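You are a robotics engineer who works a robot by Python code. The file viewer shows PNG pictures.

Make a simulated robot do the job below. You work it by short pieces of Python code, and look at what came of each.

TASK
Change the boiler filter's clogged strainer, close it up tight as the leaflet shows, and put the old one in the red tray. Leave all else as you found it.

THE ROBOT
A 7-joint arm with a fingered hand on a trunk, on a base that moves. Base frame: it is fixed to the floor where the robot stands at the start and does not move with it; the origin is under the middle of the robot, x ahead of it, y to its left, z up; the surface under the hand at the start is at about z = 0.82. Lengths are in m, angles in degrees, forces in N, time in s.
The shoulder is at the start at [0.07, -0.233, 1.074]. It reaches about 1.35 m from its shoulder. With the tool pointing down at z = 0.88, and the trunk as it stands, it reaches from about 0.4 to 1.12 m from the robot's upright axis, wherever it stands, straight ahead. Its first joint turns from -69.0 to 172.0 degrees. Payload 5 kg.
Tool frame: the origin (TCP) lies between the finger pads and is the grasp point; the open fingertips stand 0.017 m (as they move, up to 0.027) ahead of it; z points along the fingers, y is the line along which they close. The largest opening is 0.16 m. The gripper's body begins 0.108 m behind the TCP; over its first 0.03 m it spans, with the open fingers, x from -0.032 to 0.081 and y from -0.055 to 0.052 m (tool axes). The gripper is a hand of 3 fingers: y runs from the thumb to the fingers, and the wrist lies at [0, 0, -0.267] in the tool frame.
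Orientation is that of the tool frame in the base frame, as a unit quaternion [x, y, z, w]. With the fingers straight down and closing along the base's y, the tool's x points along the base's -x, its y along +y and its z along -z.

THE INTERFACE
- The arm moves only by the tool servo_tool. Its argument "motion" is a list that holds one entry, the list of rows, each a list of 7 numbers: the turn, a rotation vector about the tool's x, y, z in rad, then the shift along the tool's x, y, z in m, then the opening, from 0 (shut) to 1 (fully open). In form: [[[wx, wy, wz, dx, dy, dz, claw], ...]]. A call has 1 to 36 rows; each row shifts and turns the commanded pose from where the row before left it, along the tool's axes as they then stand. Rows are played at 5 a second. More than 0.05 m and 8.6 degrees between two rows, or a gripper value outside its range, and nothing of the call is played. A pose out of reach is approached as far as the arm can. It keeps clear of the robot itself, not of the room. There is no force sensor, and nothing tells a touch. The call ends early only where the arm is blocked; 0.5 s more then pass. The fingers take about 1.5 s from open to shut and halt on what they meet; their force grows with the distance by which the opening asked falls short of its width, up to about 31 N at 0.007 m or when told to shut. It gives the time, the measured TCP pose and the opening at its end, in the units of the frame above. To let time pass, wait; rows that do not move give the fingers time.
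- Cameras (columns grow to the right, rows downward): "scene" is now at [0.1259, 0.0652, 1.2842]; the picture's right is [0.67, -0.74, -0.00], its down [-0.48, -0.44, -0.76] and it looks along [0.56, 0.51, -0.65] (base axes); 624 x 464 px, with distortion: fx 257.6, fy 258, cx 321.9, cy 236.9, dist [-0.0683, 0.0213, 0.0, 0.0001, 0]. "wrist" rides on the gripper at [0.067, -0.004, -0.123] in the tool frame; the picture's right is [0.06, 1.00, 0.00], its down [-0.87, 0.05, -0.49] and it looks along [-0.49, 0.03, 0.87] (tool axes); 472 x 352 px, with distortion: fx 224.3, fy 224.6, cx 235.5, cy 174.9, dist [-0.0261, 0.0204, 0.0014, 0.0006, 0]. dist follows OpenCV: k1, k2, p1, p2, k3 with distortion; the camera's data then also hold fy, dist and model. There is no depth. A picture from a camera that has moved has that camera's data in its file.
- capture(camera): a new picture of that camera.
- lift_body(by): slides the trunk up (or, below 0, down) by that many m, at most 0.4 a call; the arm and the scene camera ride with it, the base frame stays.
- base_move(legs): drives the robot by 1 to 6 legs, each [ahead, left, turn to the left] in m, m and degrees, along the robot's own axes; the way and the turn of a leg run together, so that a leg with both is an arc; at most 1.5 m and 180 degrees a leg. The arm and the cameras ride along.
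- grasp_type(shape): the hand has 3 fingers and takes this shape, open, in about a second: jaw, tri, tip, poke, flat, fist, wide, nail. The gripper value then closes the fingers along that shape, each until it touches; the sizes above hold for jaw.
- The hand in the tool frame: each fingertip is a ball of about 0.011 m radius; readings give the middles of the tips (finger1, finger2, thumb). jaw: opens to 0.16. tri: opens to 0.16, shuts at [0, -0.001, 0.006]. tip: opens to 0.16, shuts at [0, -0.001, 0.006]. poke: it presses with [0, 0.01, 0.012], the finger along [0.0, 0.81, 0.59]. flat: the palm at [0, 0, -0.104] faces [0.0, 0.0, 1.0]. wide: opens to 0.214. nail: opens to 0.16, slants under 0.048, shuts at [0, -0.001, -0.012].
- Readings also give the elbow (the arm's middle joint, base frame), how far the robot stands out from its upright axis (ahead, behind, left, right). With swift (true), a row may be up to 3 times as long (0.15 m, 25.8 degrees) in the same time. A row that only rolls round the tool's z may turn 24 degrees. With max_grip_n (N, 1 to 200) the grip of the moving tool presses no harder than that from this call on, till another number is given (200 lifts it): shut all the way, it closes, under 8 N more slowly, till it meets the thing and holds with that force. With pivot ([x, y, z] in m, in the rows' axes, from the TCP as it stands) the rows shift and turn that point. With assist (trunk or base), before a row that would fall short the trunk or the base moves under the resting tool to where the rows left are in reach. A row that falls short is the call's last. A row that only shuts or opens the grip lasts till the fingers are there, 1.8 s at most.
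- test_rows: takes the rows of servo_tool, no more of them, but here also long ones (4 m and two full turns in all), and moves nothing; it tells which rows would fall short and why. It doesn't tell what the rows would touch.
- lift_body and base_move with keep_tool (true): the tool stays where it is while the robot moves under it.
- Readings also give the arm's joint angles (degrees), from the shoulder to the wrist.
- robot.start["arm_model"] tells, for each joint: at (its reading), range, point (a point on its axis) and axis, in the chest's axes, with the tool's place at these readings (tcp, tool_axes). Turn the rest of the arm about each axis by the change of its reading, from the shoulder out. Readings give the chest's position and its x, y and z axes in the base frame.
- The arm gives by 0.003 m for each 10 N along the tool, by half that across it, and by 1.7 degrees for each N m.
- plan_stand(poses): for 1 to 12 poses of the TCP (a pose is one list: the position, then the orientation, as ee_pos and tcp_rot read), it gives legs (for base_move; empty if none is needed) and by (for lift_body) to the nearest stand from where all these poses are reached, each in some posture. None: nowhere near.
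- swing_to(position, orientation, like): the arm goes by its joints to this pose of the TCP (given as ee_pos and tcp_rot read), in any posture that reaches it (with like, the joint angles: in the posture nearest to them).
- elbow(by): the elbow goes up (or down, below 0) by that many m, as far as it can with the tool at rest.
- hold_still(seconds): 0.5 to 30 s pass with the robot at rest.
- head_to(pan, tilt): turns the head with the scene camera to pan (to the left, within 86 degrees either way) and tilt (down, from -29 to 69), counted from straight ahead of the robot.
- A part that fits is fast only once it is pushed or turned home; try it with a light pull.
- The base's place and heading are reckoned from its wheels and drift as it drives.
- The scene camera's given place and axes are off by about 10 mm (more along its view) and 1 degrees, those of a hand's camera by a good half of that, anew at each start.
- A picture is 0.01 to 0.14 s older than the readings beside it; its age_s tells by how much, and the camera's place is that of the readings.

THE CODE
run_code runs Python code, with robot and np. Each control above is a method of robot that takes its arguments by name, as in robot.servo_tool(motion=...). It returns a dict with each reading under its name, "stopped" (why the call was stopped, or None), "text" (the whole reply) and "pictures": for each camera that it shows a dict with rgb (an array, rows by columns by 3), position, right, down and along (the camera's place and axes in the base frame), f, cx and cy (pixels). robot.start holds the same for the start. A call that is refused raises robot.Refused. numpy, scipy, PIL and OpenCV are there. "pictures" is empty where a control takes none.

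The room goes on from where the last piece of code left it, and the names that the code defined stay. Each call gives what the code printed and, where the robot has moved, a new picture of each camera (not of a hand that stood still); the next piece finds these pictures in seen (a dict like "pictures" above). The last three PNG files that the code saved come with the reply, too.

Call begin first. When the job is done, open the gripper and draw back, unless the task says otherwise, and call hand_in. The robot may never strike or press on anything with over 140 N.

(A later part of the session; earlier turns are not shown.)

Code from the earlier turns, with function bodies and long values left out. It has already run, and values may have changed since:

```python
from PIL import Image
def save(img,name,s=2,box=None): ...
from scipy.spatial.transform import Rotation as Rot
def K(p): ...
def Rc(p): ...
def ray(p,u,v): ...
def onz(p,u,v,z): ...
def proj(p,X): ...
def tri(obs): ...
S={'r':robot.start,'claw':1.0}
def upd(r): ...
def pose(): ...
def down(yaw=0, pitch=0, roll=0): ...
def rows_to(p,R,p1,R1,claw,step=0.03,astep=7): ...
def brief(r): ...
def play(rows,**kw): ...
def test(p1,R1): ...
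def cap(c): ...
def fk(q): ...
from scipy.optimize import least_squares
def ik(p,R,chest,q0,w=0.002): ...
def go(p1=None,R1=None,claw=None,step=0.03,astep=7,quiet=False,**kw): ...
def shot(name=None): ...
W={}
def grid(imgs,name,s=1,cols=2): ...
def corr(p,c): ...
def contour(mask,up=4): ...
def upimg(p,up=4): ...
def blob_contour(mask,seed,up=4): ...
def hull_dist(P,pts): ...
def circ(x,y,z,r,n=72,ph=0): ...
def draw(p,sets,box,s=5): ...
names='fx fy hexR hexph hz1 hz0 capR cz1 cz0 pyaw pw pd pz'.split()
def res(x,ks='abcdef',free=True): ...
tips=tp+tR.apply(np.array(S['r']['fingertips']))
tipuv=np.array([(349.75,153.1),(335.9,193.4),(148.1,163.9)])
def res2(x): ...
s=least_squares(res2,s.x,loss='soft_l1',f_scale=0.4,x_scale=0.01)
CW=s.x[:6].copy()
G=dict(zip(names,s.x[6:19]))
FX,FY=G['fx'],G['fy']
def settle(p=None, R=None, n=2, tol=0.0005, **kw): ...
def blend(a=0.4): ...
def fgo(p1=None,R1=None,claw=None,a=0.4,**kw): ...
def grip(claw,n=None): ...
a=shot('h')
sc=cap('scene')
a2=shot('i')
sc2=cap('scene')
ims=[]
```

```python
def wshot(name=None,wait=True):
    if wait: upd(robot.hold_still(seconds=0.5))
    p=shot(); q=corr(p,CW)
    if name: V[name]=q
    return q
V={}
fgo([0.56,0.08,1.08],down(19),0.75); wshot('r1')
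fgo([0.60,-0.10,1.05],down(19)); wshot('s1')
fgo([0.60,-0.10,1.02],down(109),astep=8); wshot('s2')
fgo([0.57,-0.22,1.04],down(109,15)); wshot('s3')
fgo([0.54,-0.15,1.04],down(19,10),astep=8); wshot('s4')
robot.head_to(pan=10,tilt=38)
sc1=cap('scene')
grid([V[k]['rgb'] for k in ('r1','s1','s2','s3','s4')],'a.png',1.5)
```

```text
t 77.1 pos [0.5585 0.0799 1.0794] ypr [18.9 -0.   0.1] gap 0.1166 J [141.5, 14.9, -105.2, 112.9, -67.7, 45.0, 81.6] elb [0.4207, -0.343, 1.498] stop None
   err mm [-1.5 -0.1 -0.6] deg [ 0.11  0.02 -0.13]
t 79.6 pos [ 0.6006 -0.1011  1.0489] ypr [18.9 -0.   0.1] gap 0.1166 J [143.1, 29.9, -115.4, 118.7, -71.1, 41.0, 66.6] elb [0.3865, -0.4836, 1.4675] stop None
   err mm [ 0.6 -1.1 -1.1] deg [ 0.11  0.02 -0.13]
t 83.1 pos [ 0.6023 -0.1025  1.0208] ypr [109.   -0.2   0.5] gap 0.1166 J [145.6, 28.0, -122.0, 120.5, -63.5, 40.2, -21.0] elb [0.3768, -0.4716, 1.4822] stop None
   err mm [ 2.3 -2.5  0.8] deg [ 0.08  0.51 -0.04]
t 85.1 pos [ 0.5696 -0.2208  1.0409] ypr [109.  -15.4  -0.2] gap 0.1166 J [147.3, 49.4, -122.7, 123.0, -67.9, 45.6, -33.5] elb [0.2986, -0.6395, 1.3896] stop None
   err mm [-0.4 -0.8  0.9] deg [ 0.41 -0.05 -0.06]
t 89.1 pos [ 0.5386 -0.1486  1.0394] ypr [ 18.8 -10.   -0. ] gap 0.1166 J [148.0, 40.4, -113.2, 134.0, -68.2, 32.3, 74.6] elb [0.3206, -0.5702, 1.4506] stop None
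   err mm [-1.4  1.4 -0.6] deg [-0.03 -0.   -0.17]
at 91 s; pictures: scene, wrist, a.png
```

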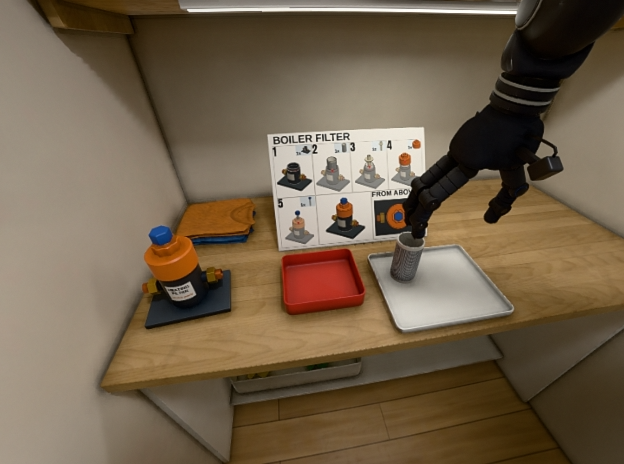

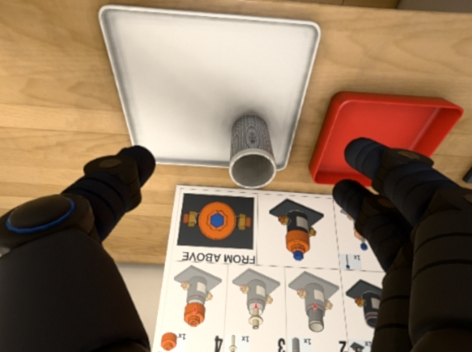

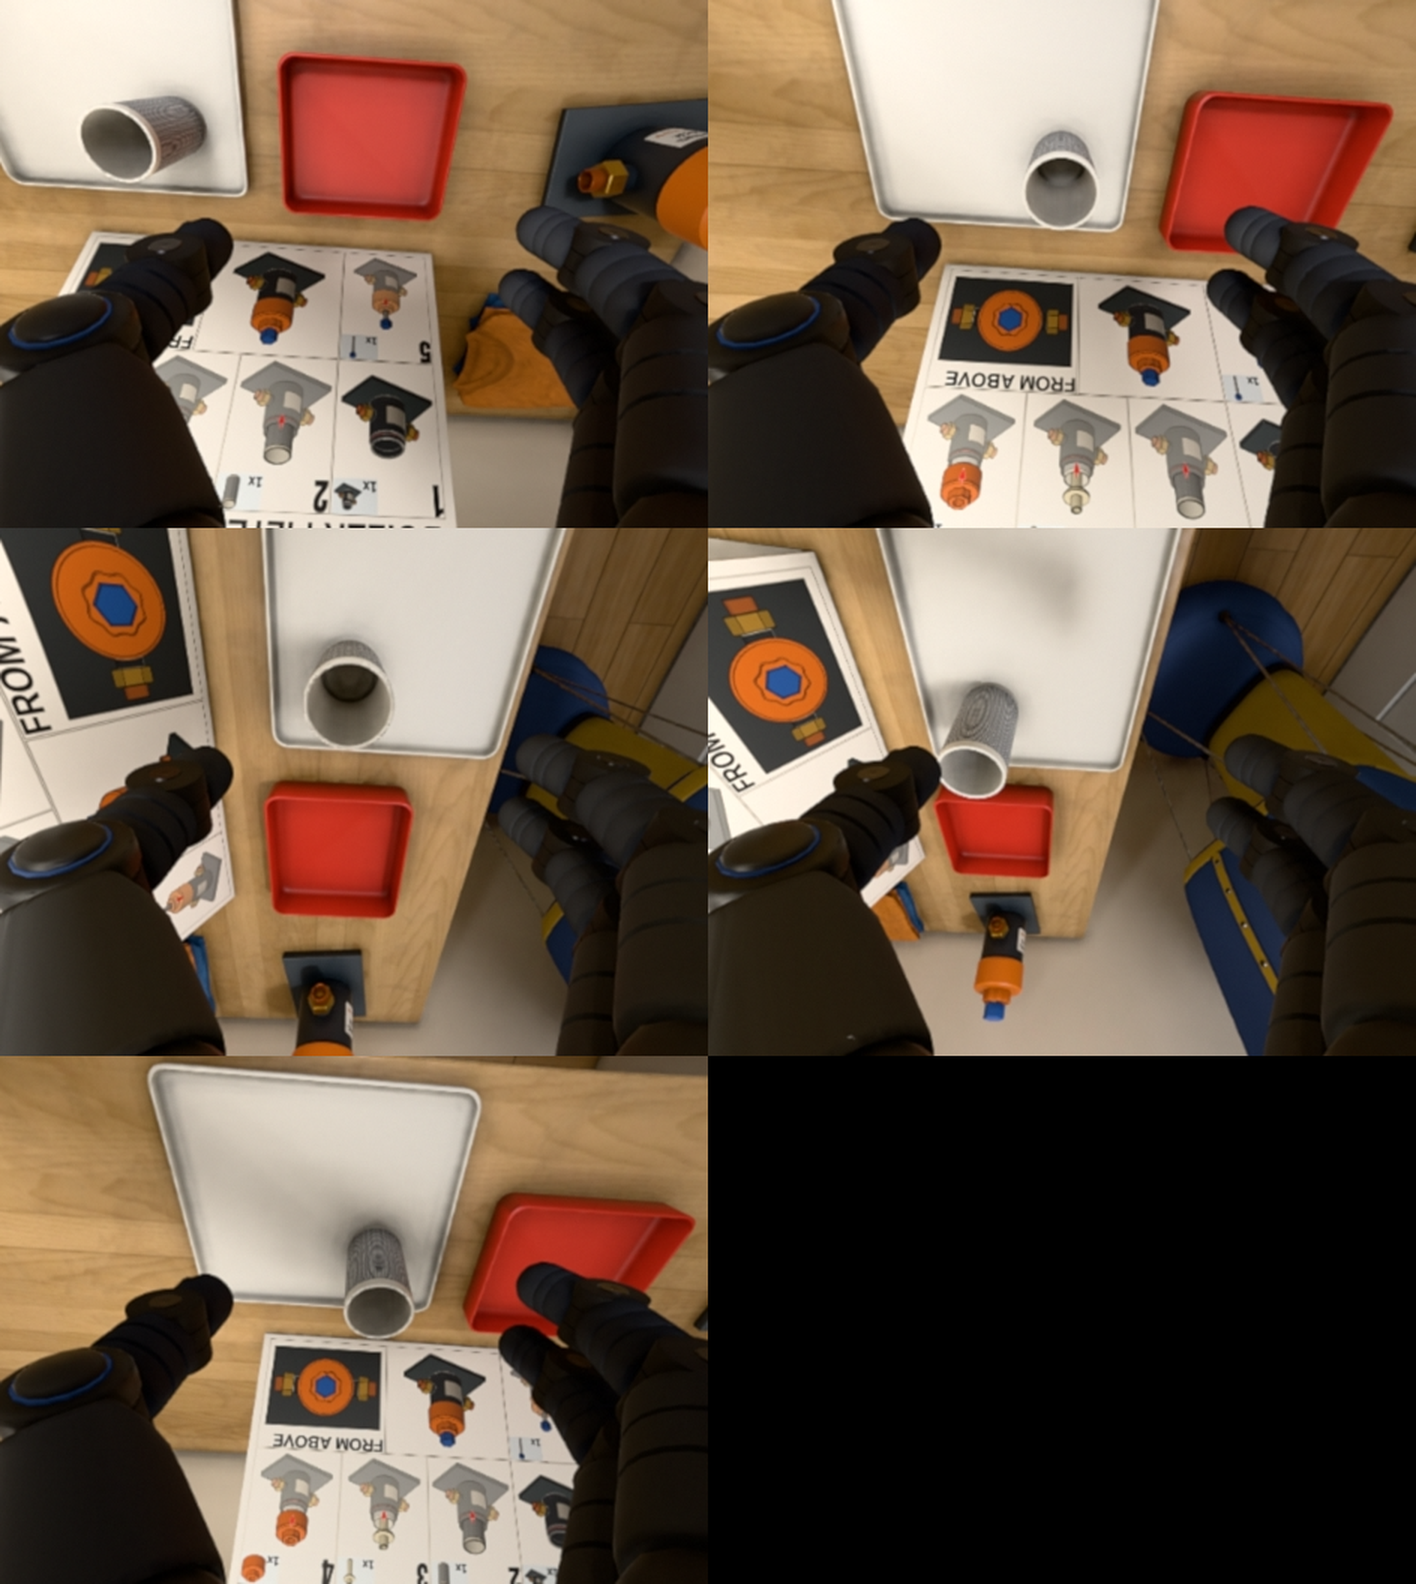

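```python
def g15(u,v): return (u/1.5-0.17,v/1.5-0.17)
X,e=tri([(V['r1'],*g15(121.5,143.5)),(V['s1'],*g15(353.5,190.5)),(V['s2'],*g15(349.5,175)),(V['s3'],*g15(265.5,240)),(V['s4'],*g15(379,253))]);print(X,np.round(e,1))
NS=X
for n,o in dict(redFL=[('r1',464,65),('s1',682,106),('s4',693,161)],redFR=[('r1',281,54),('s1',484,94),('s4',502,139)],redBR=[('r1',285,209),('s1',456,247),('s2',270,258)],
  wBL=[('r1',245,193),('s1',414,228),('s2',276,216),('s4',429,253)],wFL=[('s2',492,227),('s3',412,240),('s4',478,37)],wBR=[('r1',12,178),('s1',172,217)]).items():
    X,e=tri([(V[k],*g15(u,v)) for k,u,v in o]);print(n,X,np.abs(e).max().round(1))
print('wFR',onz(V['s4'],*g15(152,12),0.832))
ims=[]
for k in ('r1','s1','s2','s3','s4'):
    c=proj(V[k],NS-[0,0,0.04])[0].astype(int)
    ims.append(draw(V[k],[proj(V[k],circ(*NS,0.0275,36)),proj(V[k],circ(NS[0],NS[1],0.823,0.026,36))],(c[0]-50,c[1]-50,c[0]+50,c[1]+50),5))
grid(ims,'a.png',1,3)
```

```text
[ 0.6132 -0.1062  0.9244] [[ 0.7 -0.5]
 [-1.1  1. ]
 [ 0.6 -0.4]
 [-0.7  0.8]
 [ 0.3 -0.8]]
redFL [0.4563 0.1314 0.8563] 1.7
redFR [ 0.5102 -0.0239  0.8361] 1.8
redBR [0.6483 0.0244 0.8476] 2.5
wBL [ 0.652  -0.0209  0.8375] 2.2
wFL [ 0.4523 -0.0909  0.8307] 0.9
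wBR [ 0.7359 -0.2632  0.8351] 1.0
wFR [ 0.5353 -0.3307  0.832 ]
at 91 s; pictures: a.png
```

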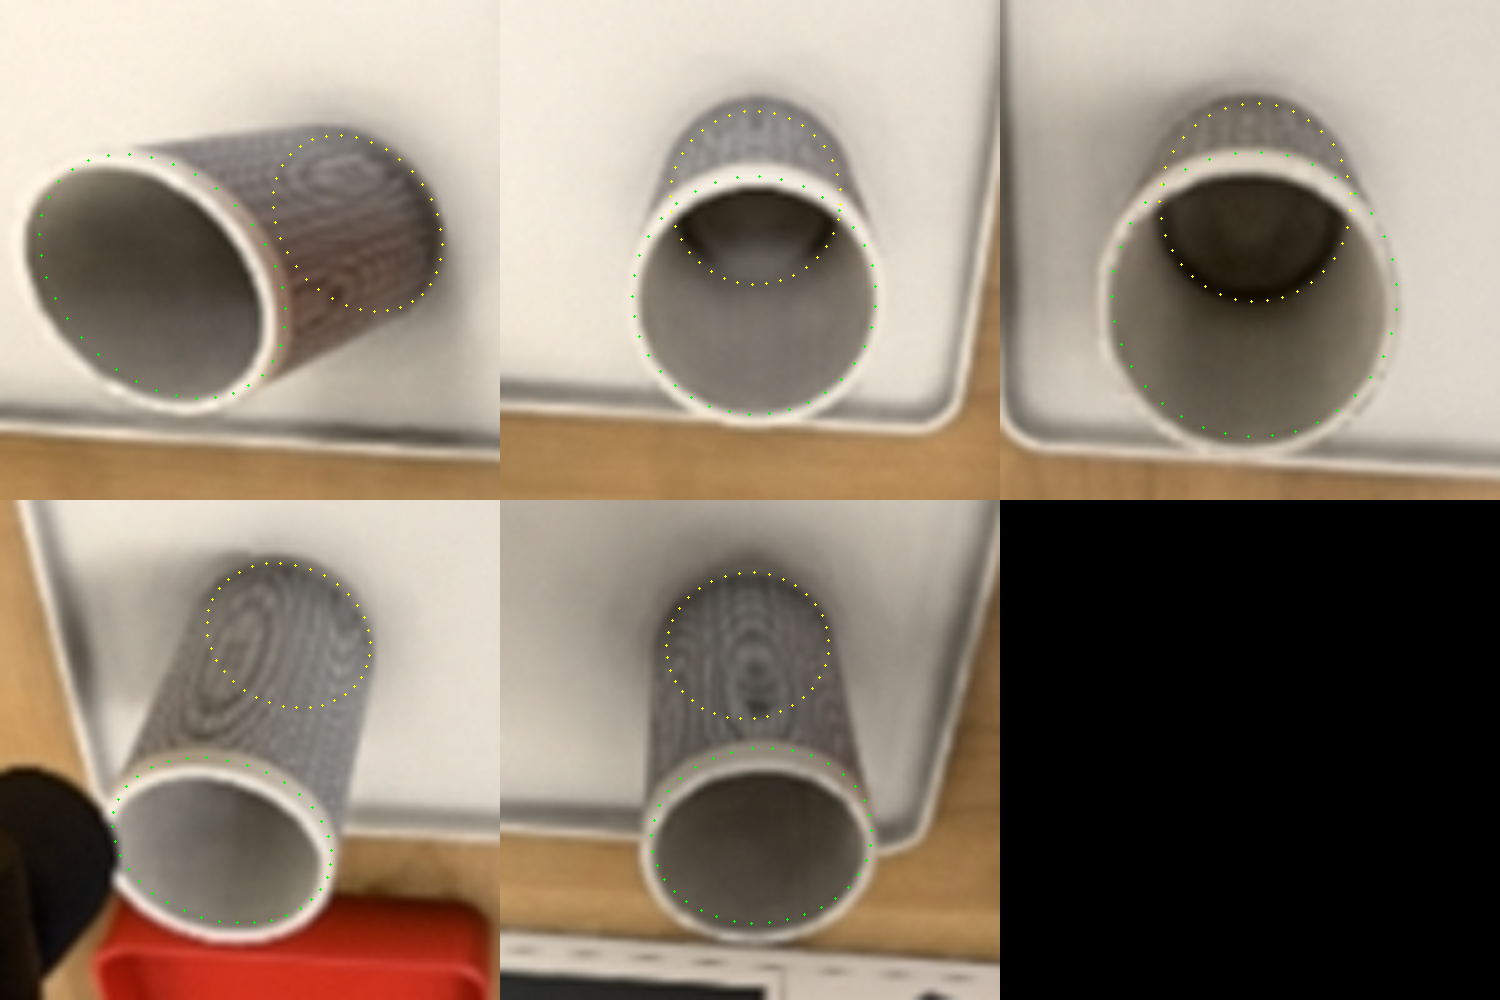

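```python
NS=np.array([0.6130,-0.1066,0.927])
fgo([0.52,0.10,1.09],down(25),0.38)
robot.head_to(pan=35,tilt=35)
fgo([FX,FY,1.07],down(25))
fgo([FX,FY,1.04],down(25))
a=wshot('k')
def fit_hex(p,seed,x0,rad=34,fixz=True):
    I=upimg(p);r,g,b=I[...,0],I[...,1],I[...,2]
    blue=(b>0.62*r+12)&(b>g*0.9)&(b>45)
    yy,xx=np.mgrid[:I.shape[0],:I.shape[1]]
    blue&=np.hypot(xx/4-seed[0],yy/4-seed[1])<rad
    C=blob_contour(blue,seed)[::3]
    def H(x): return np.r_[circ(x[0],x[1],x0[2],G['hexR'],6,x[2]),circ(x[0],x[1],x0[2]-0.0205,G['hexR'],6,x[2])]
    best=min((least_squares(lambda x:hull_dist(proj(p,H(x)),C),[x0[0],x0[1],ph],loss='soft_l1',x_scale=[.001,.001,.05]) for ph in (0,0.35,0.7)),key=lambda s:s.cost)
    print('hex',best.x[:2],np.degrees(best.x[2])%60,'rms',np.sqrt(np.mean(best.fun**2)).round(2))
    return best.x,H(best.x),C
x,H,C=fit_hex(a,proj(a,[FX,FY,1.009])[0],[FX,FY,G['hz1']])
Image.fromarray(draw(a,[C,proj(a,H)],(190,90,310,200),6)).save('a.png')
```

```text
t 93.2 pos [0.521  0.0994 1.0865] ypr [25.   0.2 -0.2] gap 0.0614 J [144.2, 13.2, -104.1, 115.0, -64.5, 46.9, 81.0] elb [0.4022, -0.3242, 1.5168] stop None
   err mm [ 1.  -0.6 -3.5] deg [-0.25  0.06 -0.04]
t 97.3 pos [0.4622 0.3602 1.0689] ypr [25.   0.  -0.1] gap 0.0614 J [142.5, -11.6, -97.3, 95.4, -62.5, 48.7, 91.0] elb [0.4028, -0.0859, 1.5001] stop None
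   err mm [-1.4  2.1 -1.1] deg [-0.11 -0.02 -0.04]
t 98.0 pos [0.4625 0.3605 1.0398] ypr [25.   0.1 -0.1] gap 0.0614 J [140.3, -11.9, -97.5, 97.0, -62.0, 45.8, 92.4] elb [0.4196, -0.0809, 1.4883] stop None
   err mm [-1.1  2.4 -0.2] deg [-0.14  0.09 -0.04]
hex [0.4656 0.3595] 19.95955162046174 rms 0.44
at 98 s; pictures: scene, wrist, a.png
```

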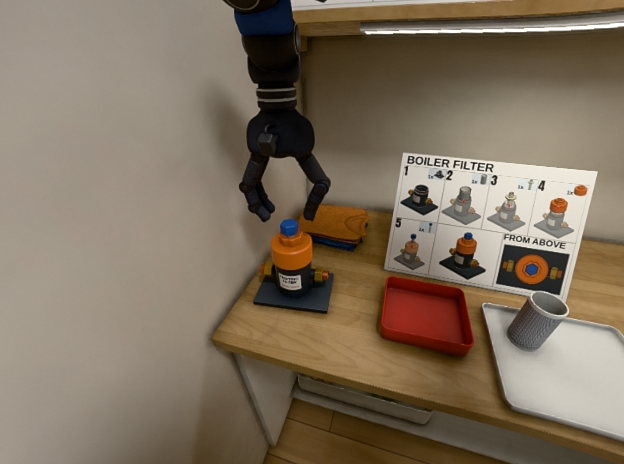

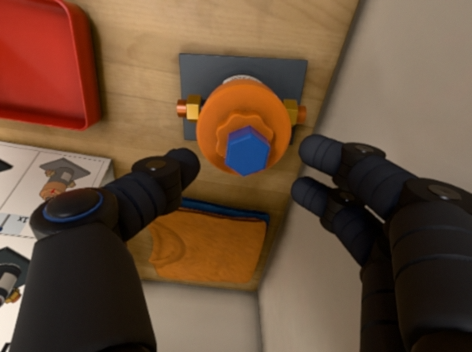

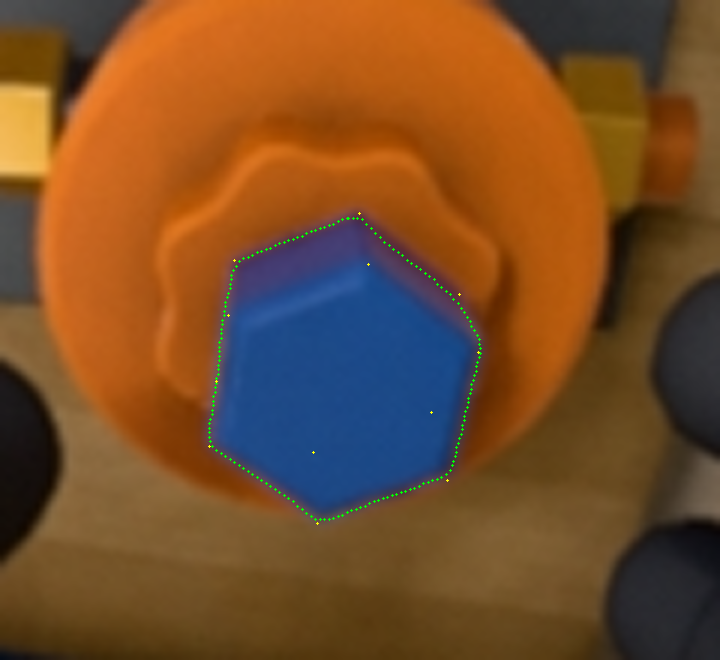

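```python
S['cmd']=(a['tcp'][0].copy(),S['cmd'][1])
Rg=down(50)
pg=np.array([x[0],x[1],1.0055])-Rg.apply([0,0.0025,0])
go(pg+[0,0,0.03],Rg,0.34)
go(pg,step=0.01)
grip(0.0,15)
a1=wshot('rod0');sc=cap('scene')
go(pg+[0,0,0.05],step=0.01)
a2=wshot('rod1');sc2=cap('scene');print(S['r']['fingertips'])
grid([draw(a1,[],(170,90,330,250),4),draw(a2,[],(170,90,330,250),4),draw(sc,[],(250,190,330,270),8),draw(sc2,[],(250,180,330,260),8)],'a.png')
```

```text
t 99.7 pos [0.4696 0.3562 1.035 ] ypr [50.1 -0.3 -0.1] gap 0.0534 J [142.9, -11.7, -101.0, 98.1, -56.0, 47.0, 69.4] elb [0.4024, -0.0849, 1.5012] stop None
   err mm [ 2.  -1.7 -0.5] deg [ 0.15 -0.31  0.05]
t 100.9 pos [0.4688 0.3553 1.0064] ypr [50.  -0.1 -0. ] gap 0.0538 J [141.1, -12.3, -101.9, 99.6, -54.7, 44.3, 71.1] elb [0.4159, -0.0773, 1.492] stop None
   err mm [ 1.2 -2.6  0.9] deg [ 0.05 -0.1  -0.05]
t 102.8 pos [0.4687 0.3545 1.0053] ypr [50.  -0.   0.1] gap 0.0232 J [141.1, -12.3, -101.8, 99.7, -54.7, 44.3, 71.1] elb [0.4159, -0.0773, 1.492] stop None
   tips [[0.0149, 0.021, 0.0057], [-0.015, 0.0253, 0.006], [0.0004, -0.0211, 0.003]]
t 104.9 pos [0.4685 0.3549 1.0569] ypr [50.  -0.   0.1] gap 0.0228 J [144.0, -11.3, -100.6, 97.0, -56.8, 48.8, 68.4] elb [0.395, -0.0839, 1.5083] stop None
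   err mm [ 0.9 -3.   1.4] deg [ 0.1   0.05 -0.05]
[[0.0149, 0.0193, 0.0055], [-0.015, 0.0253, 0.006], [0.0004, -0.0211, 0.003]]
at 105 s; pictures: scene, wrist, a.png
```

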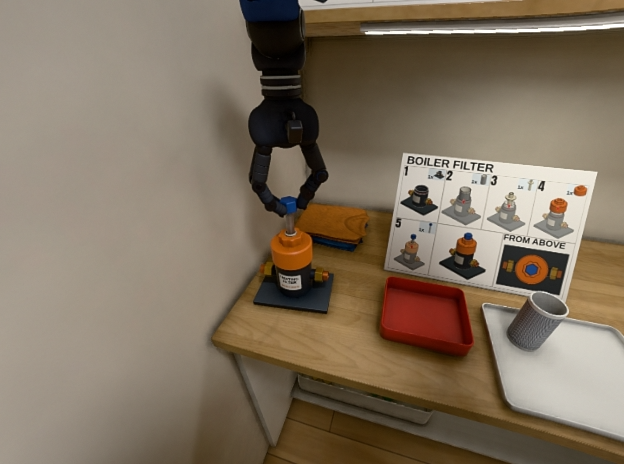

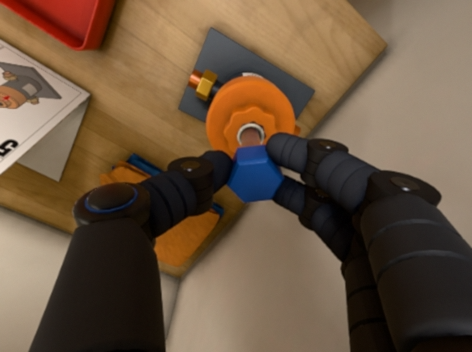

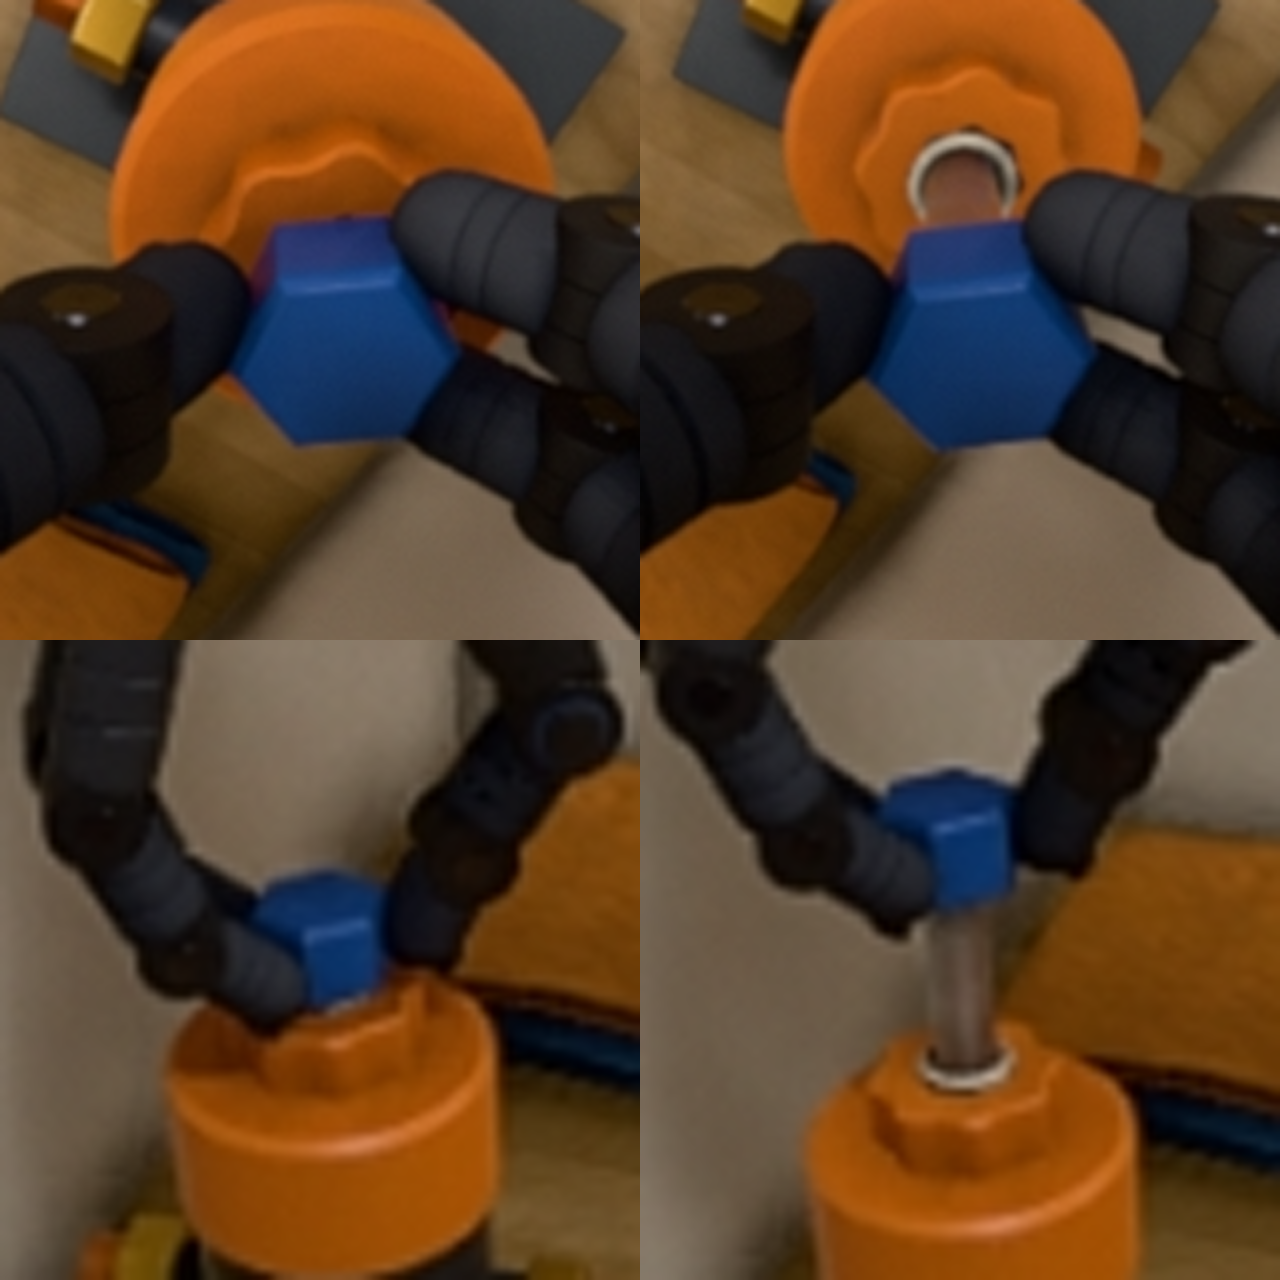

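```python
go(pg+[0,0,0.10],step=0.01)
a3=wshot('rod2');sc3=cap('scene')
go(pg+[0,0,0.165],step=0.01)
a4=wshot('rod3');sc4=cap('scene');print(S['r']['fingertips'])
grid([draw(a3,[],(170,70,330,230),4),draw(a4,[],(170,70,330,230),4),draw(sc3,[],(225,130,353,258),5),draw(sc4,[],(225,120,353,248),5)],'a.png')
```

```text
t 107.0 pos [0.468  0.3564 1.105 ] ypr [50.  -0.2 -0.1] gap 0.0226 J [147.7, -11.0, -100.5, 93.8, -58.1, 53.8, 65.7] elb [0.3714, -0.0917, 1.5323] stop None
   err mm [ 0.4 -1.5 -0.5] deg [ 0.1  -0.21 -0.05]
t 109.3 pos [0.4682 0.3563 1.1699] ypr [50.  -0.1 -0. ] gap 0.0226 J [152.8, -11.0, -101.7, 88.9, -59.6, 61.0, 61.2] elb [0.3251, -0.0883, 1.5527] stop None
   err mm [ 0.6 -1.6 -0.6] deg [ 0.05 -0.1  -0.05]
[[0.0149, 0.0193, 0.0055], [-0.015, 0.0253, 0.006], [0.0004, -0.0211, 0.003]]
at 110 s; pictures: scene, wrist, a.png
```

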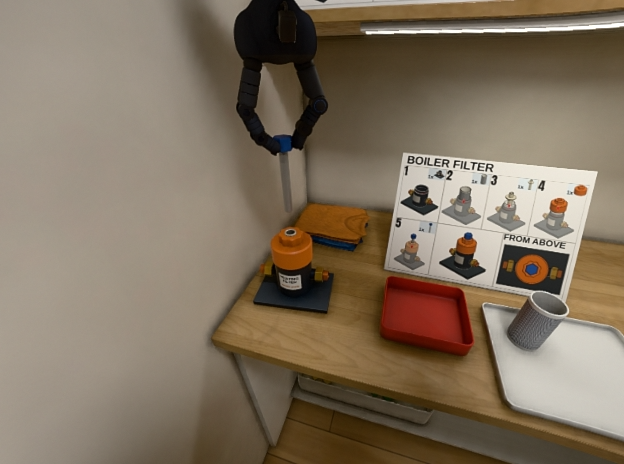

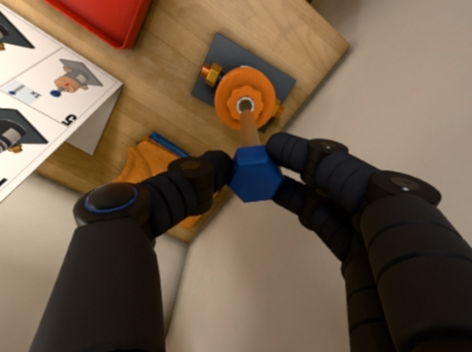

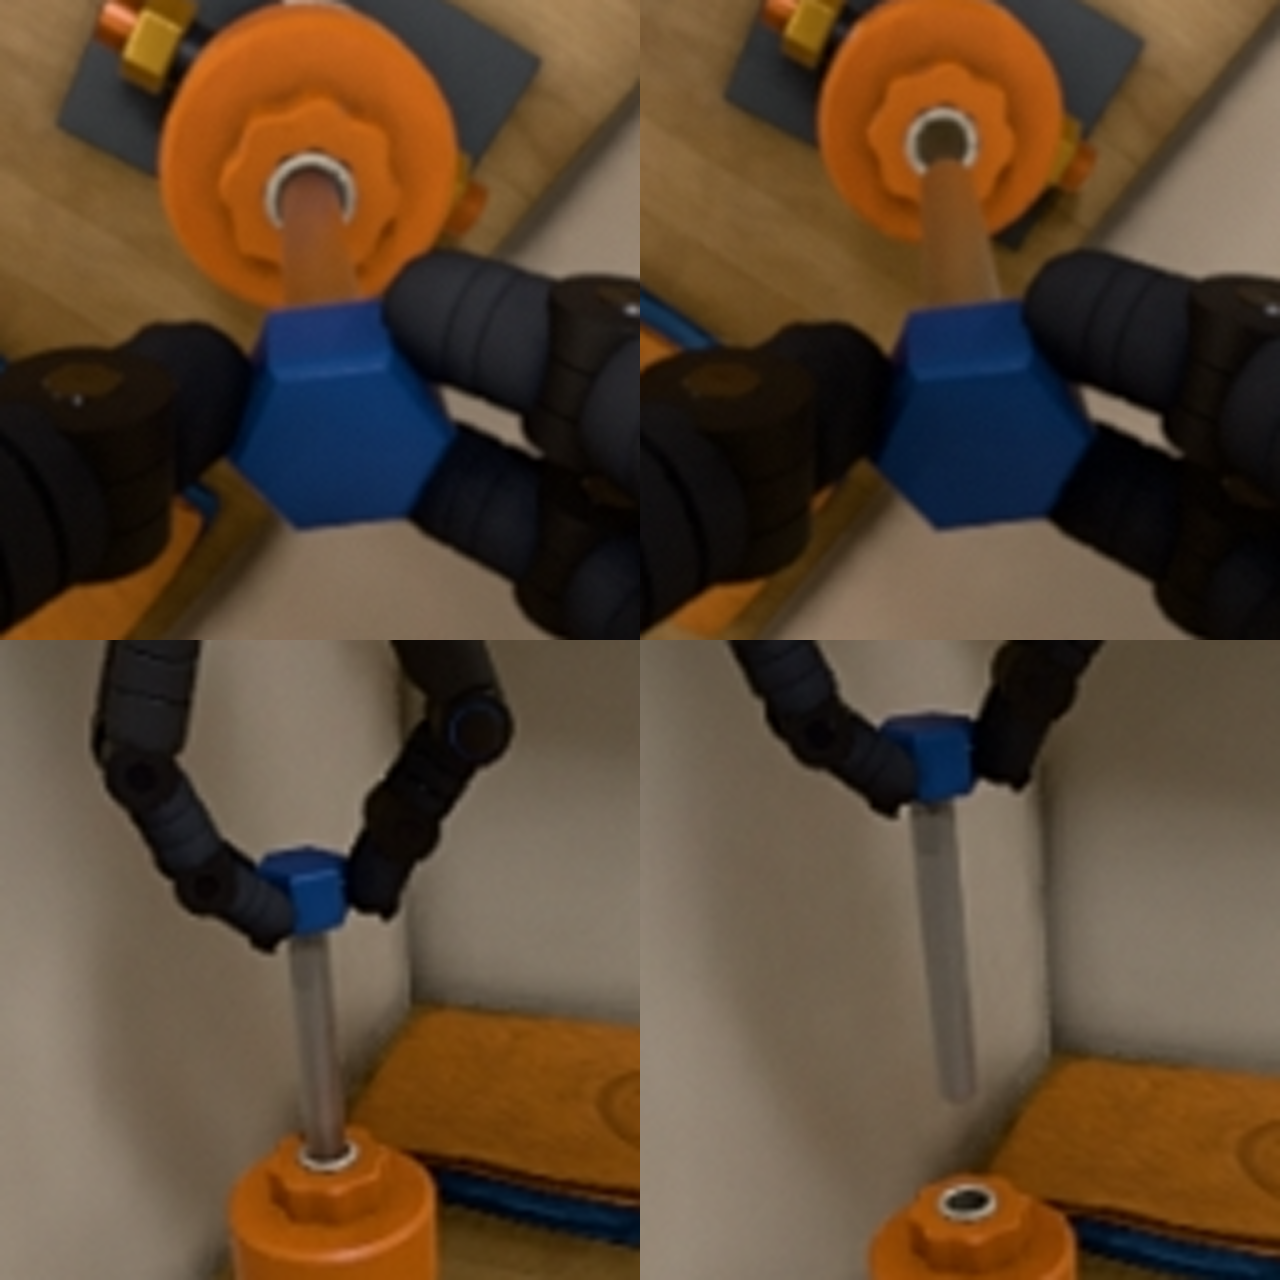

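```python
def sshot(name=None):
    r=robot.capture(camera='scene');p=r['pictures']['scene'];upd(r);p['tcp']=pose();p['tips']=np.array(r['fingertips'])
    if name: SC[name]=p
    return p
SC={}
sshot('A')
fgo([0.45,0.18,1.17],down(50))
robot.head_to(pan=15,tilt=35)
for n,(p_,yaw) in dict(B=([0.42,0.14,1.08],50),C=([0.42,0.14,1.08],140),D=([0.42,0.14,1.08],-20),E=([0.52,-0.12,1.10],19),F=([0.52,-0.20,1.02],19)).items():
    fgo(p_,down(yaw),astep=8);upd(robot.hold_still(seconds=0.5));sshot(n)
wshot('rod4')
ims=[]
for k in 'ABCDEF':
    p=SC[k];c=proj(p,p['tcp'][0]-[0,0,0.06])[0].astype(int)
    p['box']=(c[0]-45,c[1]-65,c[0]+45,c[1]+65);print(k,p['box'])
    ims.append(draw(p,[],p['box'],5))
grid(ims,'a.png',1,3)
```

```text
Traceback (most recent call last):
  File "code19", line 7, in <module>
    sshot('A')
    ~~~~~^^^^^
  File "code19", line 3, in sshot
    r=robot.capture(camera='scene');p=r['pictures']['scene'];upd(r);p['tcp']=pose();p['tips']=np.array(r['fingertips'])
                                                                                                       ~^^^^^^^^^^^^^^
KeyError: 'fingertips'
at 110 s; pictures: none, as the robot has not moved
```

```python
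print(robot.capture(camera='scene').keys())
def sshot(name=None):
    p=cap('scene');p['tcp']=pose();p['tips']=np.array(S['r']['fingertips'])
    if name: SC[name]=p
    return p
def shot(name=None):
    p=cap('wrist');p['tcp']=pose();p['tips']=np.array(S['r']['fingertips'])
    if name: W[name]=p
    return p
upd(robot.hold_still(seconds=0.5))
sshot('A')
fgo([0.45,0.18,1.17],down(50))
robot.head_to(pan=15,tilt=35)
for n,(p_,yaw) in dict(B=([0.42,0.14,1.08],50),C=([0.42,0.14,1.08],140),D=([0.42,0.14,1.08],-20),E=([0.52,-0.12,1.10],19),F=([0.52,-0.20,1.02],19)).items():
    fgo(p_,down(yaw),astep=8);upd(robot.hold_still(seconds=0.5));sshot(n)
wshot('rod4')
ims=[]
for k in 'ABCDEF':
    p=SC[k];c=proj(p,p['tcp'][0]-[0,0,0.06])[0].astype(int)
    p['box']=(c[0]-45,c[1]-65,c[0]+45,c[1]+65);print(k,p['box'])
    ims.append(draw(p,[],p['box'],5))
grid(ims,'a.png',1,3)
```

```text
dict_keys(['stopped', 'text', 'taken', 'pictures'])
t 112.1 pos [0.4494 0.1778 1.1684] ypr [50.  -0.2  0.1] gap 0.0226 J [152.5, 7.4, -99.8, 109.8, -60.8, 56.7, 62.7] elb [0.3338, -0.2688, 1.5744] stop None
   err mm [-0.6 -2.2 -1.6] deg [ 0.15 -0.06 -0.05]
t 114.7 pos [0.4214 0.1389 1.0789] ypr [50.  -0.2  0.1] gap 0.0227 J [147.1, 10.9, -98.1, 122.1, -56.8, 47.6, 72.0] elb [0.3785, -0.3029, 1.5434] stop None
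   err mm [ 1.4 -1.1 -1.1] deg [ 0.15 -0.06 -0.05]
t 118.6 pos [0.4201 0.1408 1.0806] ypr [140.1  -0.1   0. ] gap 0.0227 J [153.4, 9.6, -105.0, 122.4, -46.5, 49.4, -15.7] elb [0.3314, -0.2906, 1.5715] stop None
   err mm [0.1 0.8 0.6] deg [0.04 0.11 0.12]
t 123.7 pos [0.4216 0.1385 1.0797] ypr [-20.   -0.2  -0.1] gap 0.0222 J [142.1, 10.7, -92.6, 121.4, -64.6, 46.3, 140.4] elb [0.4144, -0.3021, 1.5143] stop None
   err mm [ 1.6 -1.5 -0.3] deg [-0.15 -0.21 -0.04]
t 127.2 pos [ 0.5188 -0.1208  1.1028] ypr [19.  0.  0.] gap 0.0221 J [150.2, 34.1, -111.3, 125.4, -73.5, 47.9, 69.8] elb [0.324, -0.5194, 1.4893] stop None
   err mm [-1.2 -0.8  2.8] deg [0. 0. 0.]
t 129.0 pos [ 0.5208 -0.2013  1.0195] ypr [19.1  0.1 -0.1] gap 0.022 J [147.3, 42.5, -117.0, 132.3, -73.5, 39.3, 66.4] elb [0.321, -0.5883, 1.4324] stop None
   err mm [ 0.8 -1.3 -0.5] deg [-0.13  0.09  0.11]
A (np.int64(247), np.int64(114), np.int64(337), np.int64(244))
B (np.int64(251), np.int64(208), np.int64(341), np.int64(338))
C (np.int64(249), np.int64(208), np.int64(339), np.int64(338))
D (np.int64(251), np.int64(209), np.int64(341), np.int64(339))
E (np.int64(423), np.int64(185), np.int64(513), np.int64(315))
F (np.int64(455), np.int64(229), np.int64(545), np.int64(359))
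at 130 s; pictures: scene, wrist, a.png
```

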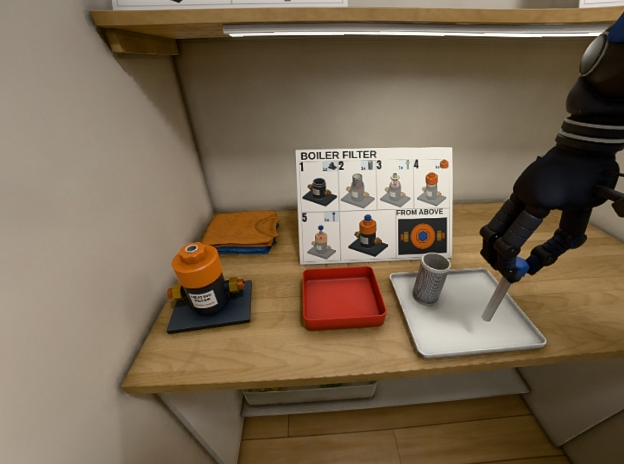

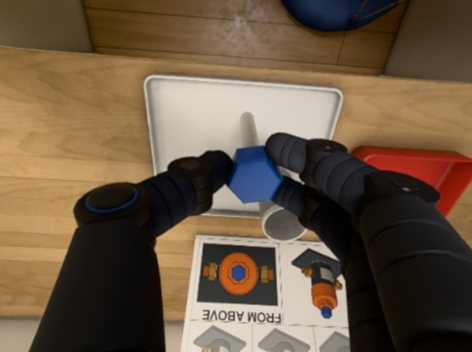

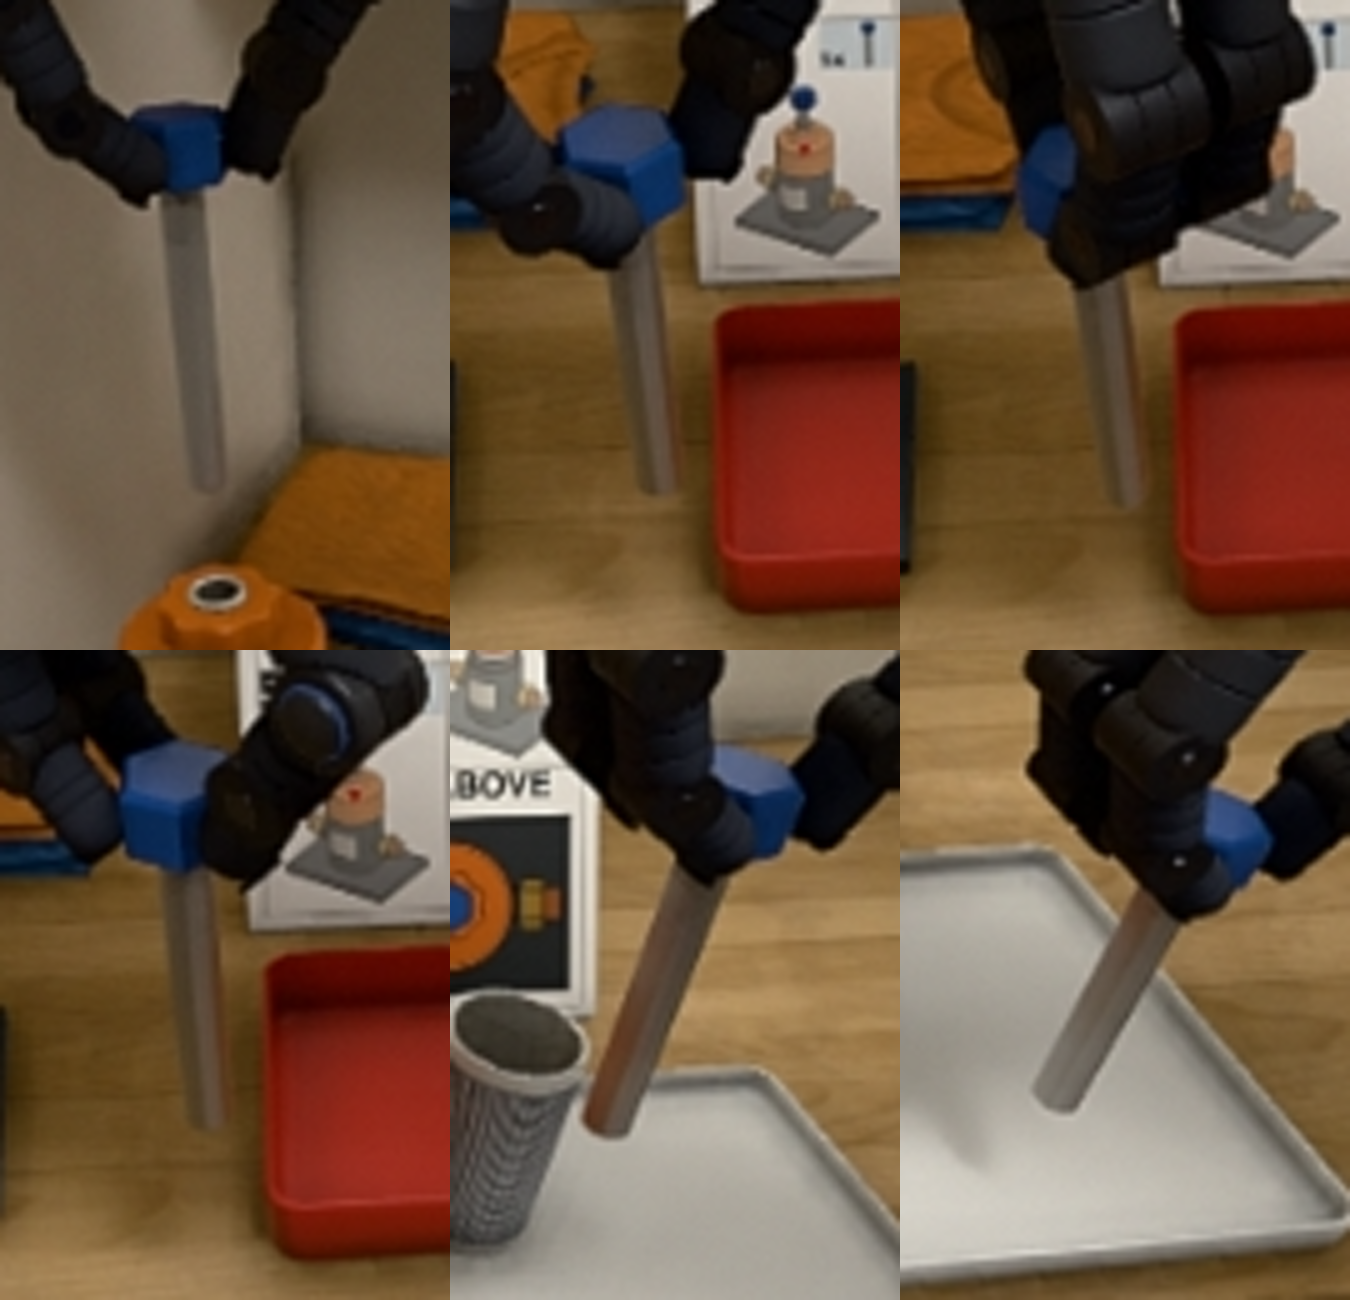

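```python
def bx(k,X,Y,s=5,D=None):
    b=(D or SC)[k]['box'];return np.array([b[0]+(X+.5)/s-.5,b[1]+(Y+.5)/s-.5])
tipobs={k:bx(k,*v) for k,v in dict(A=(209.5,485),B=(209,481),C=(226,495),D=(208,468),E=(159,472),F=(157,448)).items()}
topobs={k:bx(k,*v) for k,v in dict(A=(177,112),B=(170,136),D=(175,118)).items()}
p=V['rod4']
ims=[draw(p,[],(200,95,310,215),6),draw(SC['B'],[],(155,228,265,348),6),draw(SC['B'],[],(385,245,495,365),6),draw(SC['A'],[],(240,210,350,330),6)]
grid(ims,'a.png')
```

```text
at 130 s; pictures: a.png
```

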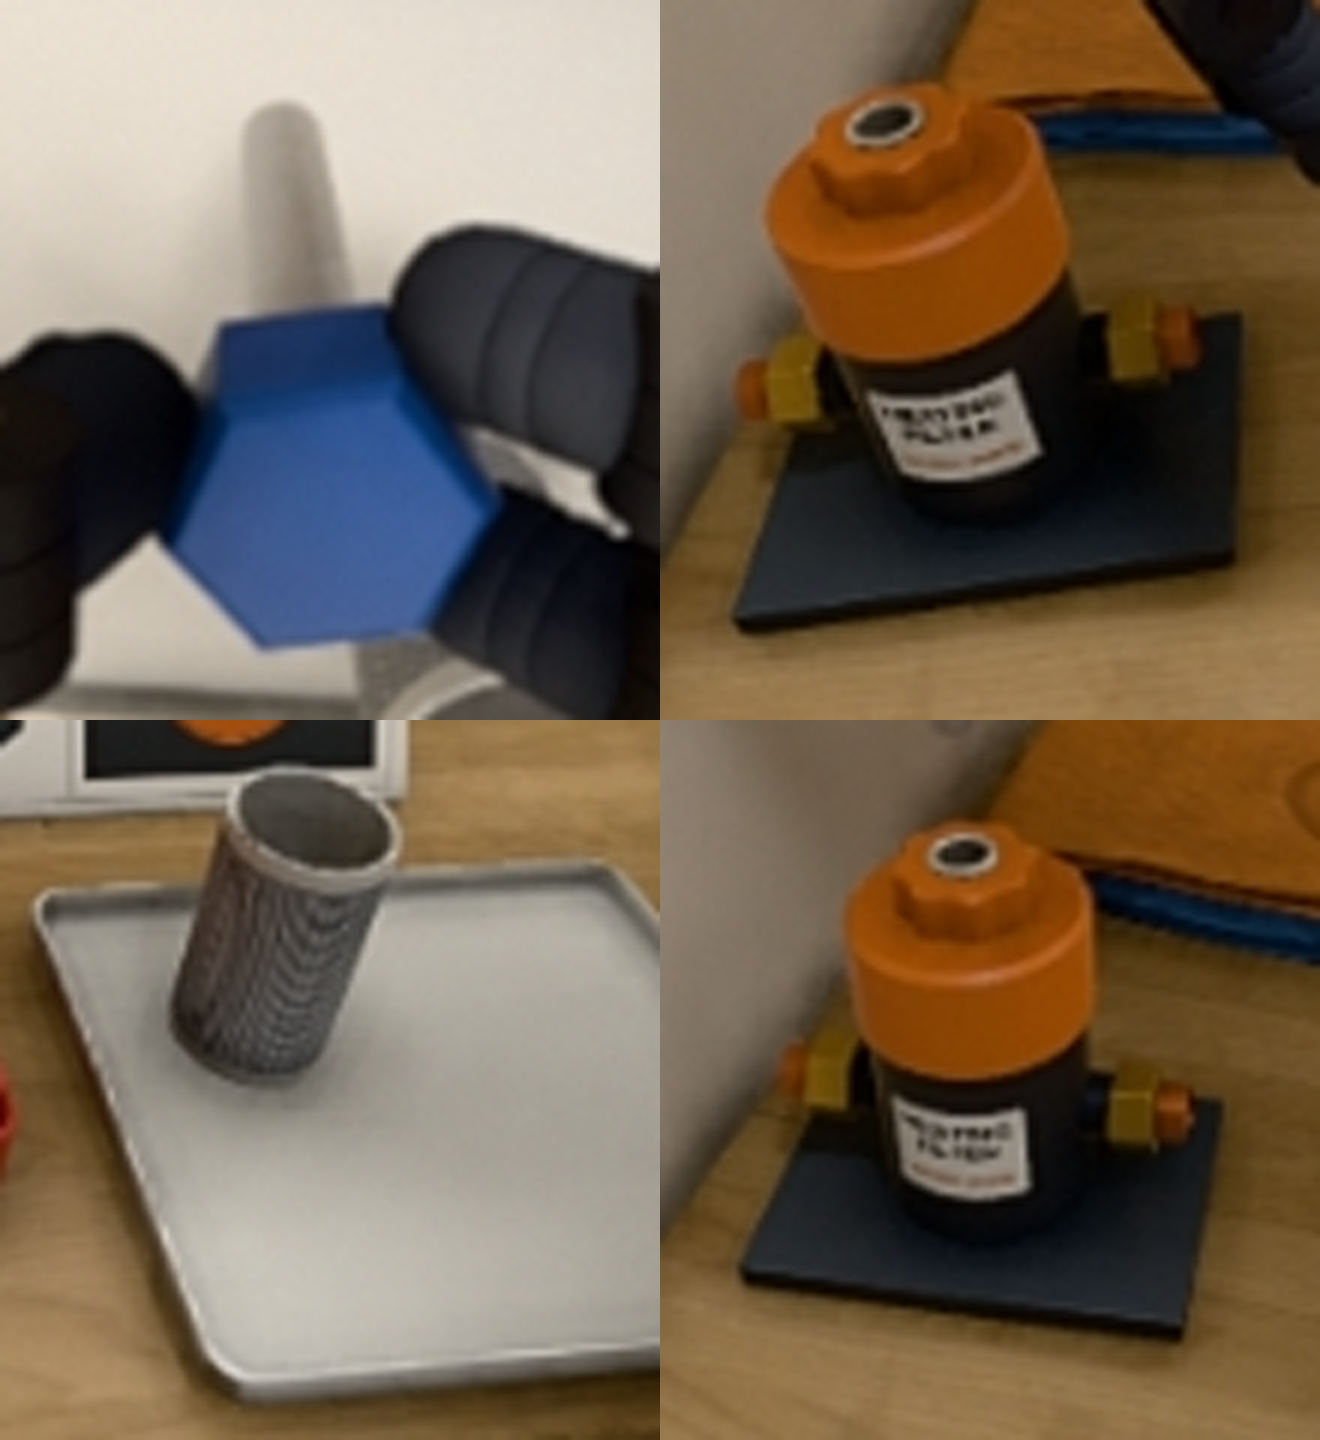

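```python
def px(box,X,Y,s): return np.array([box[0]+(X+.5)/s-.5,box[1]+(Y+.5)/s-.5])
u=np.array([np.cos(G['pyaw']),np.sin(G['pyaw']),0]);v=np.array([-u[1],u[0],0]);o=np.array([FX,FY,0.0])
def plate(n,z): return o+u*0.060*(1 if n[0]=='B' else -1)+v*0.086*(1 if n[1]=='L' else -1)+[0,0,z]
bB=(155,228);bB2=(385,245);bA=(240,210)
static=[('B',plate('FL',0.82),px(bB,735-660,632,6)),('B',plate('FR',0.82),px(bB,1235-660,565,6)),('B',plate('BR',0.828),px(bB,1243-660,313,6)),
('A',plate('FL',0.82),px(bA,742-660,1284-720,6)),('A',plate('FR',0.82),px(bA,1183-660,1341-720,6)),('A',plate('BR',0.828),px(bA,1223-660,1100-720,6)),
('B',NS,px(bB2,315,818-720,6))]
slv=[('B',px(bB,884-660,123,6)),('A',px(bA,963-660,854-720,6))]
bw=(200,95)
hexuv=np.array([px(bw,*q,6) for q in [(226,405),(394,390),(503,500),(430,635),(259,650),(159,533)]])
hexb=np.array([px(bw,*q,6) for q in [(219,325),(386,302)]])
wtip=px(bw,282,138,6)
def rodpts(y):
    top=y[:3];tip=y[3:6];ax=(tip-top)/np.linalg.norm(tip-top)
    e1=np.array([1,0,0.]);e1-=ax*(e1@ax);e1/=np.linalg.norm(e1);e2=np.cross(ax,e1)
    ang=y[6]+np.radians([-30,30,90,150,210,270])
    Hh=top+y[7]*(np.outer(np.cos(ang),e1)+np.outer(np.sin(ang),e2))
    return Hh,Hh[:2]+ax*y[8]
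def res3(x):
    c=x[:6];y=x[6:15];out=[]
    for k,X,uv in static: out.append(proj(corr(SC[k],c),X)[0]-uv)
    for k,uv in slv: out.append(proj(corr(SC[k],c),[FX,FY,x[15]])[0]-uv)
    for k,uv in tipobs.items(): tp,tR=SC[k]['tcp'];out.append(proj(corr(SC[k],c),tp+tR.apply(y[3:6]))[0]-uv)
    for k,uv in topobs.items(): tp,tR=SC[k]['tcp'];out.append(proj(corr(SC[k],c),tp+tR.apply(y[:3]))[0]-uv)
    p=V['rod4'];tp,tR=p['tcp'];Hh,Hb=rodpts(y)
    out.append((proj(p,tp+tR.apply(Hh))-hexuv).ravel());out.append((proj(p,tp+tR.apply(Hb))-hexb).ravel());out.append(proj(p,tp+tR.apply(y[3:6]))[0]-wtip)
    out.append(c[:3]/0.01*.7);out.append(c[3:]/0.017*.7);out.append([(y[7]-0.0175)/0.0005])
    return np.concatenate(out)
s3=least_squares(res3,np.r_[np.zeros(6),0,0.004,-0.004,0,0.004,0.14,0,0.0175,0.022,0.987],x_scale=0.01)
print(s3.x[:3]*1000,np.degrees(s3.x[3:6]));print(s3.x[6:]);print(s3.fun.round(1))
print(np.sqrt(np.diag(np.linalg.inv(s3.jac.T@s3.jac)))*0.7*1000)
CS=s3.x[:6].copy();RODTOP=s3.x[6:9].copy();RODTIP=s3.x[9:12].copy()
ax=RODTIP-RODTOP;print(np.linalg.norm(ax),np.degrees(ax[:2]/ax[2]))
```

```text
[ 9.927   8.1886 15.8152] [-0.1138 -0.2886  0.4206]
[-0.0033  0.0017 -0.0028 -0.0002  0.0031  0.1359 -0.2154  0.0175  0.019
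  0.9846]
[ 0.3  0.9  0.8 -0.1  0.4 -0.1 -0.8 -0.1  0.5  0.1  0.6 -0.   0.   0.3
 -0.3  0.1 -0.4  0.  -0.2 -0.4 -0.3  0.3 -0.5 -1.6  0.6  0.6 -0.8  0.8
 -0.3  0.  -0.1 -0.5 -0.7 -1.2  1.2  1.1 -0.5 -0.4  1.3 -1.6 -0.6  0.5
 -1.1 -0.5  0.6 -0.1  0.2  1.6  0.9 -0.1 -0.4  0.3  0.5  0.1  0.7  0.6
  1.1 -0.1 -0.2  0.3 -0.1]
[1.3234 2.0386 1.0823 3.7448 2.5482 1.863  0.681  0.2224 1.1458 0.5771
 0.4959 1.1437 9.6875 0.2146 0.9414 1.3738]
0.13876793243864305 [1.2571 0.5951]
at 130 s; pictures: none, as the robot has not moved
```

```python
wFL=np.array([0.4523,-0.0909,0]);tu=np.array([0.945,0.328,0]);tr=np.array([0.328,-0.945,0])
def align(ax):
    ax=ax/np.linalg.norm(ax);c=np.cross(ax,[0,0,1.]);return Rot.from_rotvec(c/np.linalg.norm(c)*np.arcsin(np.linalg.norm(c)))
Rr=down(19)*align(RODTIP-RODTOP);print(Rr.apply(RODTIP-RODTOP))
PROD=wFL+0.15*tu+0.20*tr;print(PROD)
def at_tip(P,z,R,off): return np.array([P[0],P[1],z])-R.apply(off)
fgo(at_tip(PROD,0.87,Rr,RODTIP),Rr,step=0.02)
fgo(at_tip(PROD,0.835,Rr,RODTIP),Rr,step=0.01)
robot.head_to(pan=-12,tilt=38)
def bluestat(p,box=(215,135,295,215)):
    I=p['rgb'][box[1]:box[3],box[0]:box[2]].astype(float);w=np.clip((I[...,2]-I[...,0]-15)/20,0,1)
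    yy,xx=np.mgrid[:w.shape[0],:w.shape[1]];return np.array([(w*xx).sum()/w.sum()+box[0],(w*yy).sum()/w.sum()+box[1],w.sum()])
a=wshot();sc=corr(sshot(),CS);print(bluestat(a))
tp,tR=sc['tcp'];tipw=tp+tR.apply(RODTIP);c=proj(sc,tipw)[0].astype(int)
grid([draw(a,[],(200,95,310,215),6),draw(sc,[proj(sc,circ(*tipw,0.0075,12)),proj(sc,[tipw[0],tipw[1],0.823])],(c[0]-55,c[1]-90,c[0]+55,c[1]+30),6)],'a.png')
```

```text
[-0.      0.     -0.1388]
[ 0.6596 -0.2307  0.    ]
t 132.1 pos [ 0.6569 -0.2332  1.005 ] ypr [19.1 -1.3 -0.6] gap 0.0216 J [141.8, 39.1, -123.7, 116.5, -75.0, 33.5, 51.2] elb [0.3661, -0.5632, 1.4199] stop None
   err mm [-0.3  0.2 -0.9] deg [ 0.04 -0.03  0.11]
t 133.4 pos [ 0.6598 -0.2327  0.9719] ypr [19.2 -1.3 -0.8] gap 0.0216 J [139.5, 39.5, -124.3, 117.9, -73.1, 30.5, 52.8] elb [0.3814, -0.5664, 1.4046] stop None
   err mm [2.6 0.7 1. ] deg [-0.19 -0.07  0.22]
[ 254.4266  175.8567 2317.55  ]
at 135 s; pictures: scene, wrist, a.png
```

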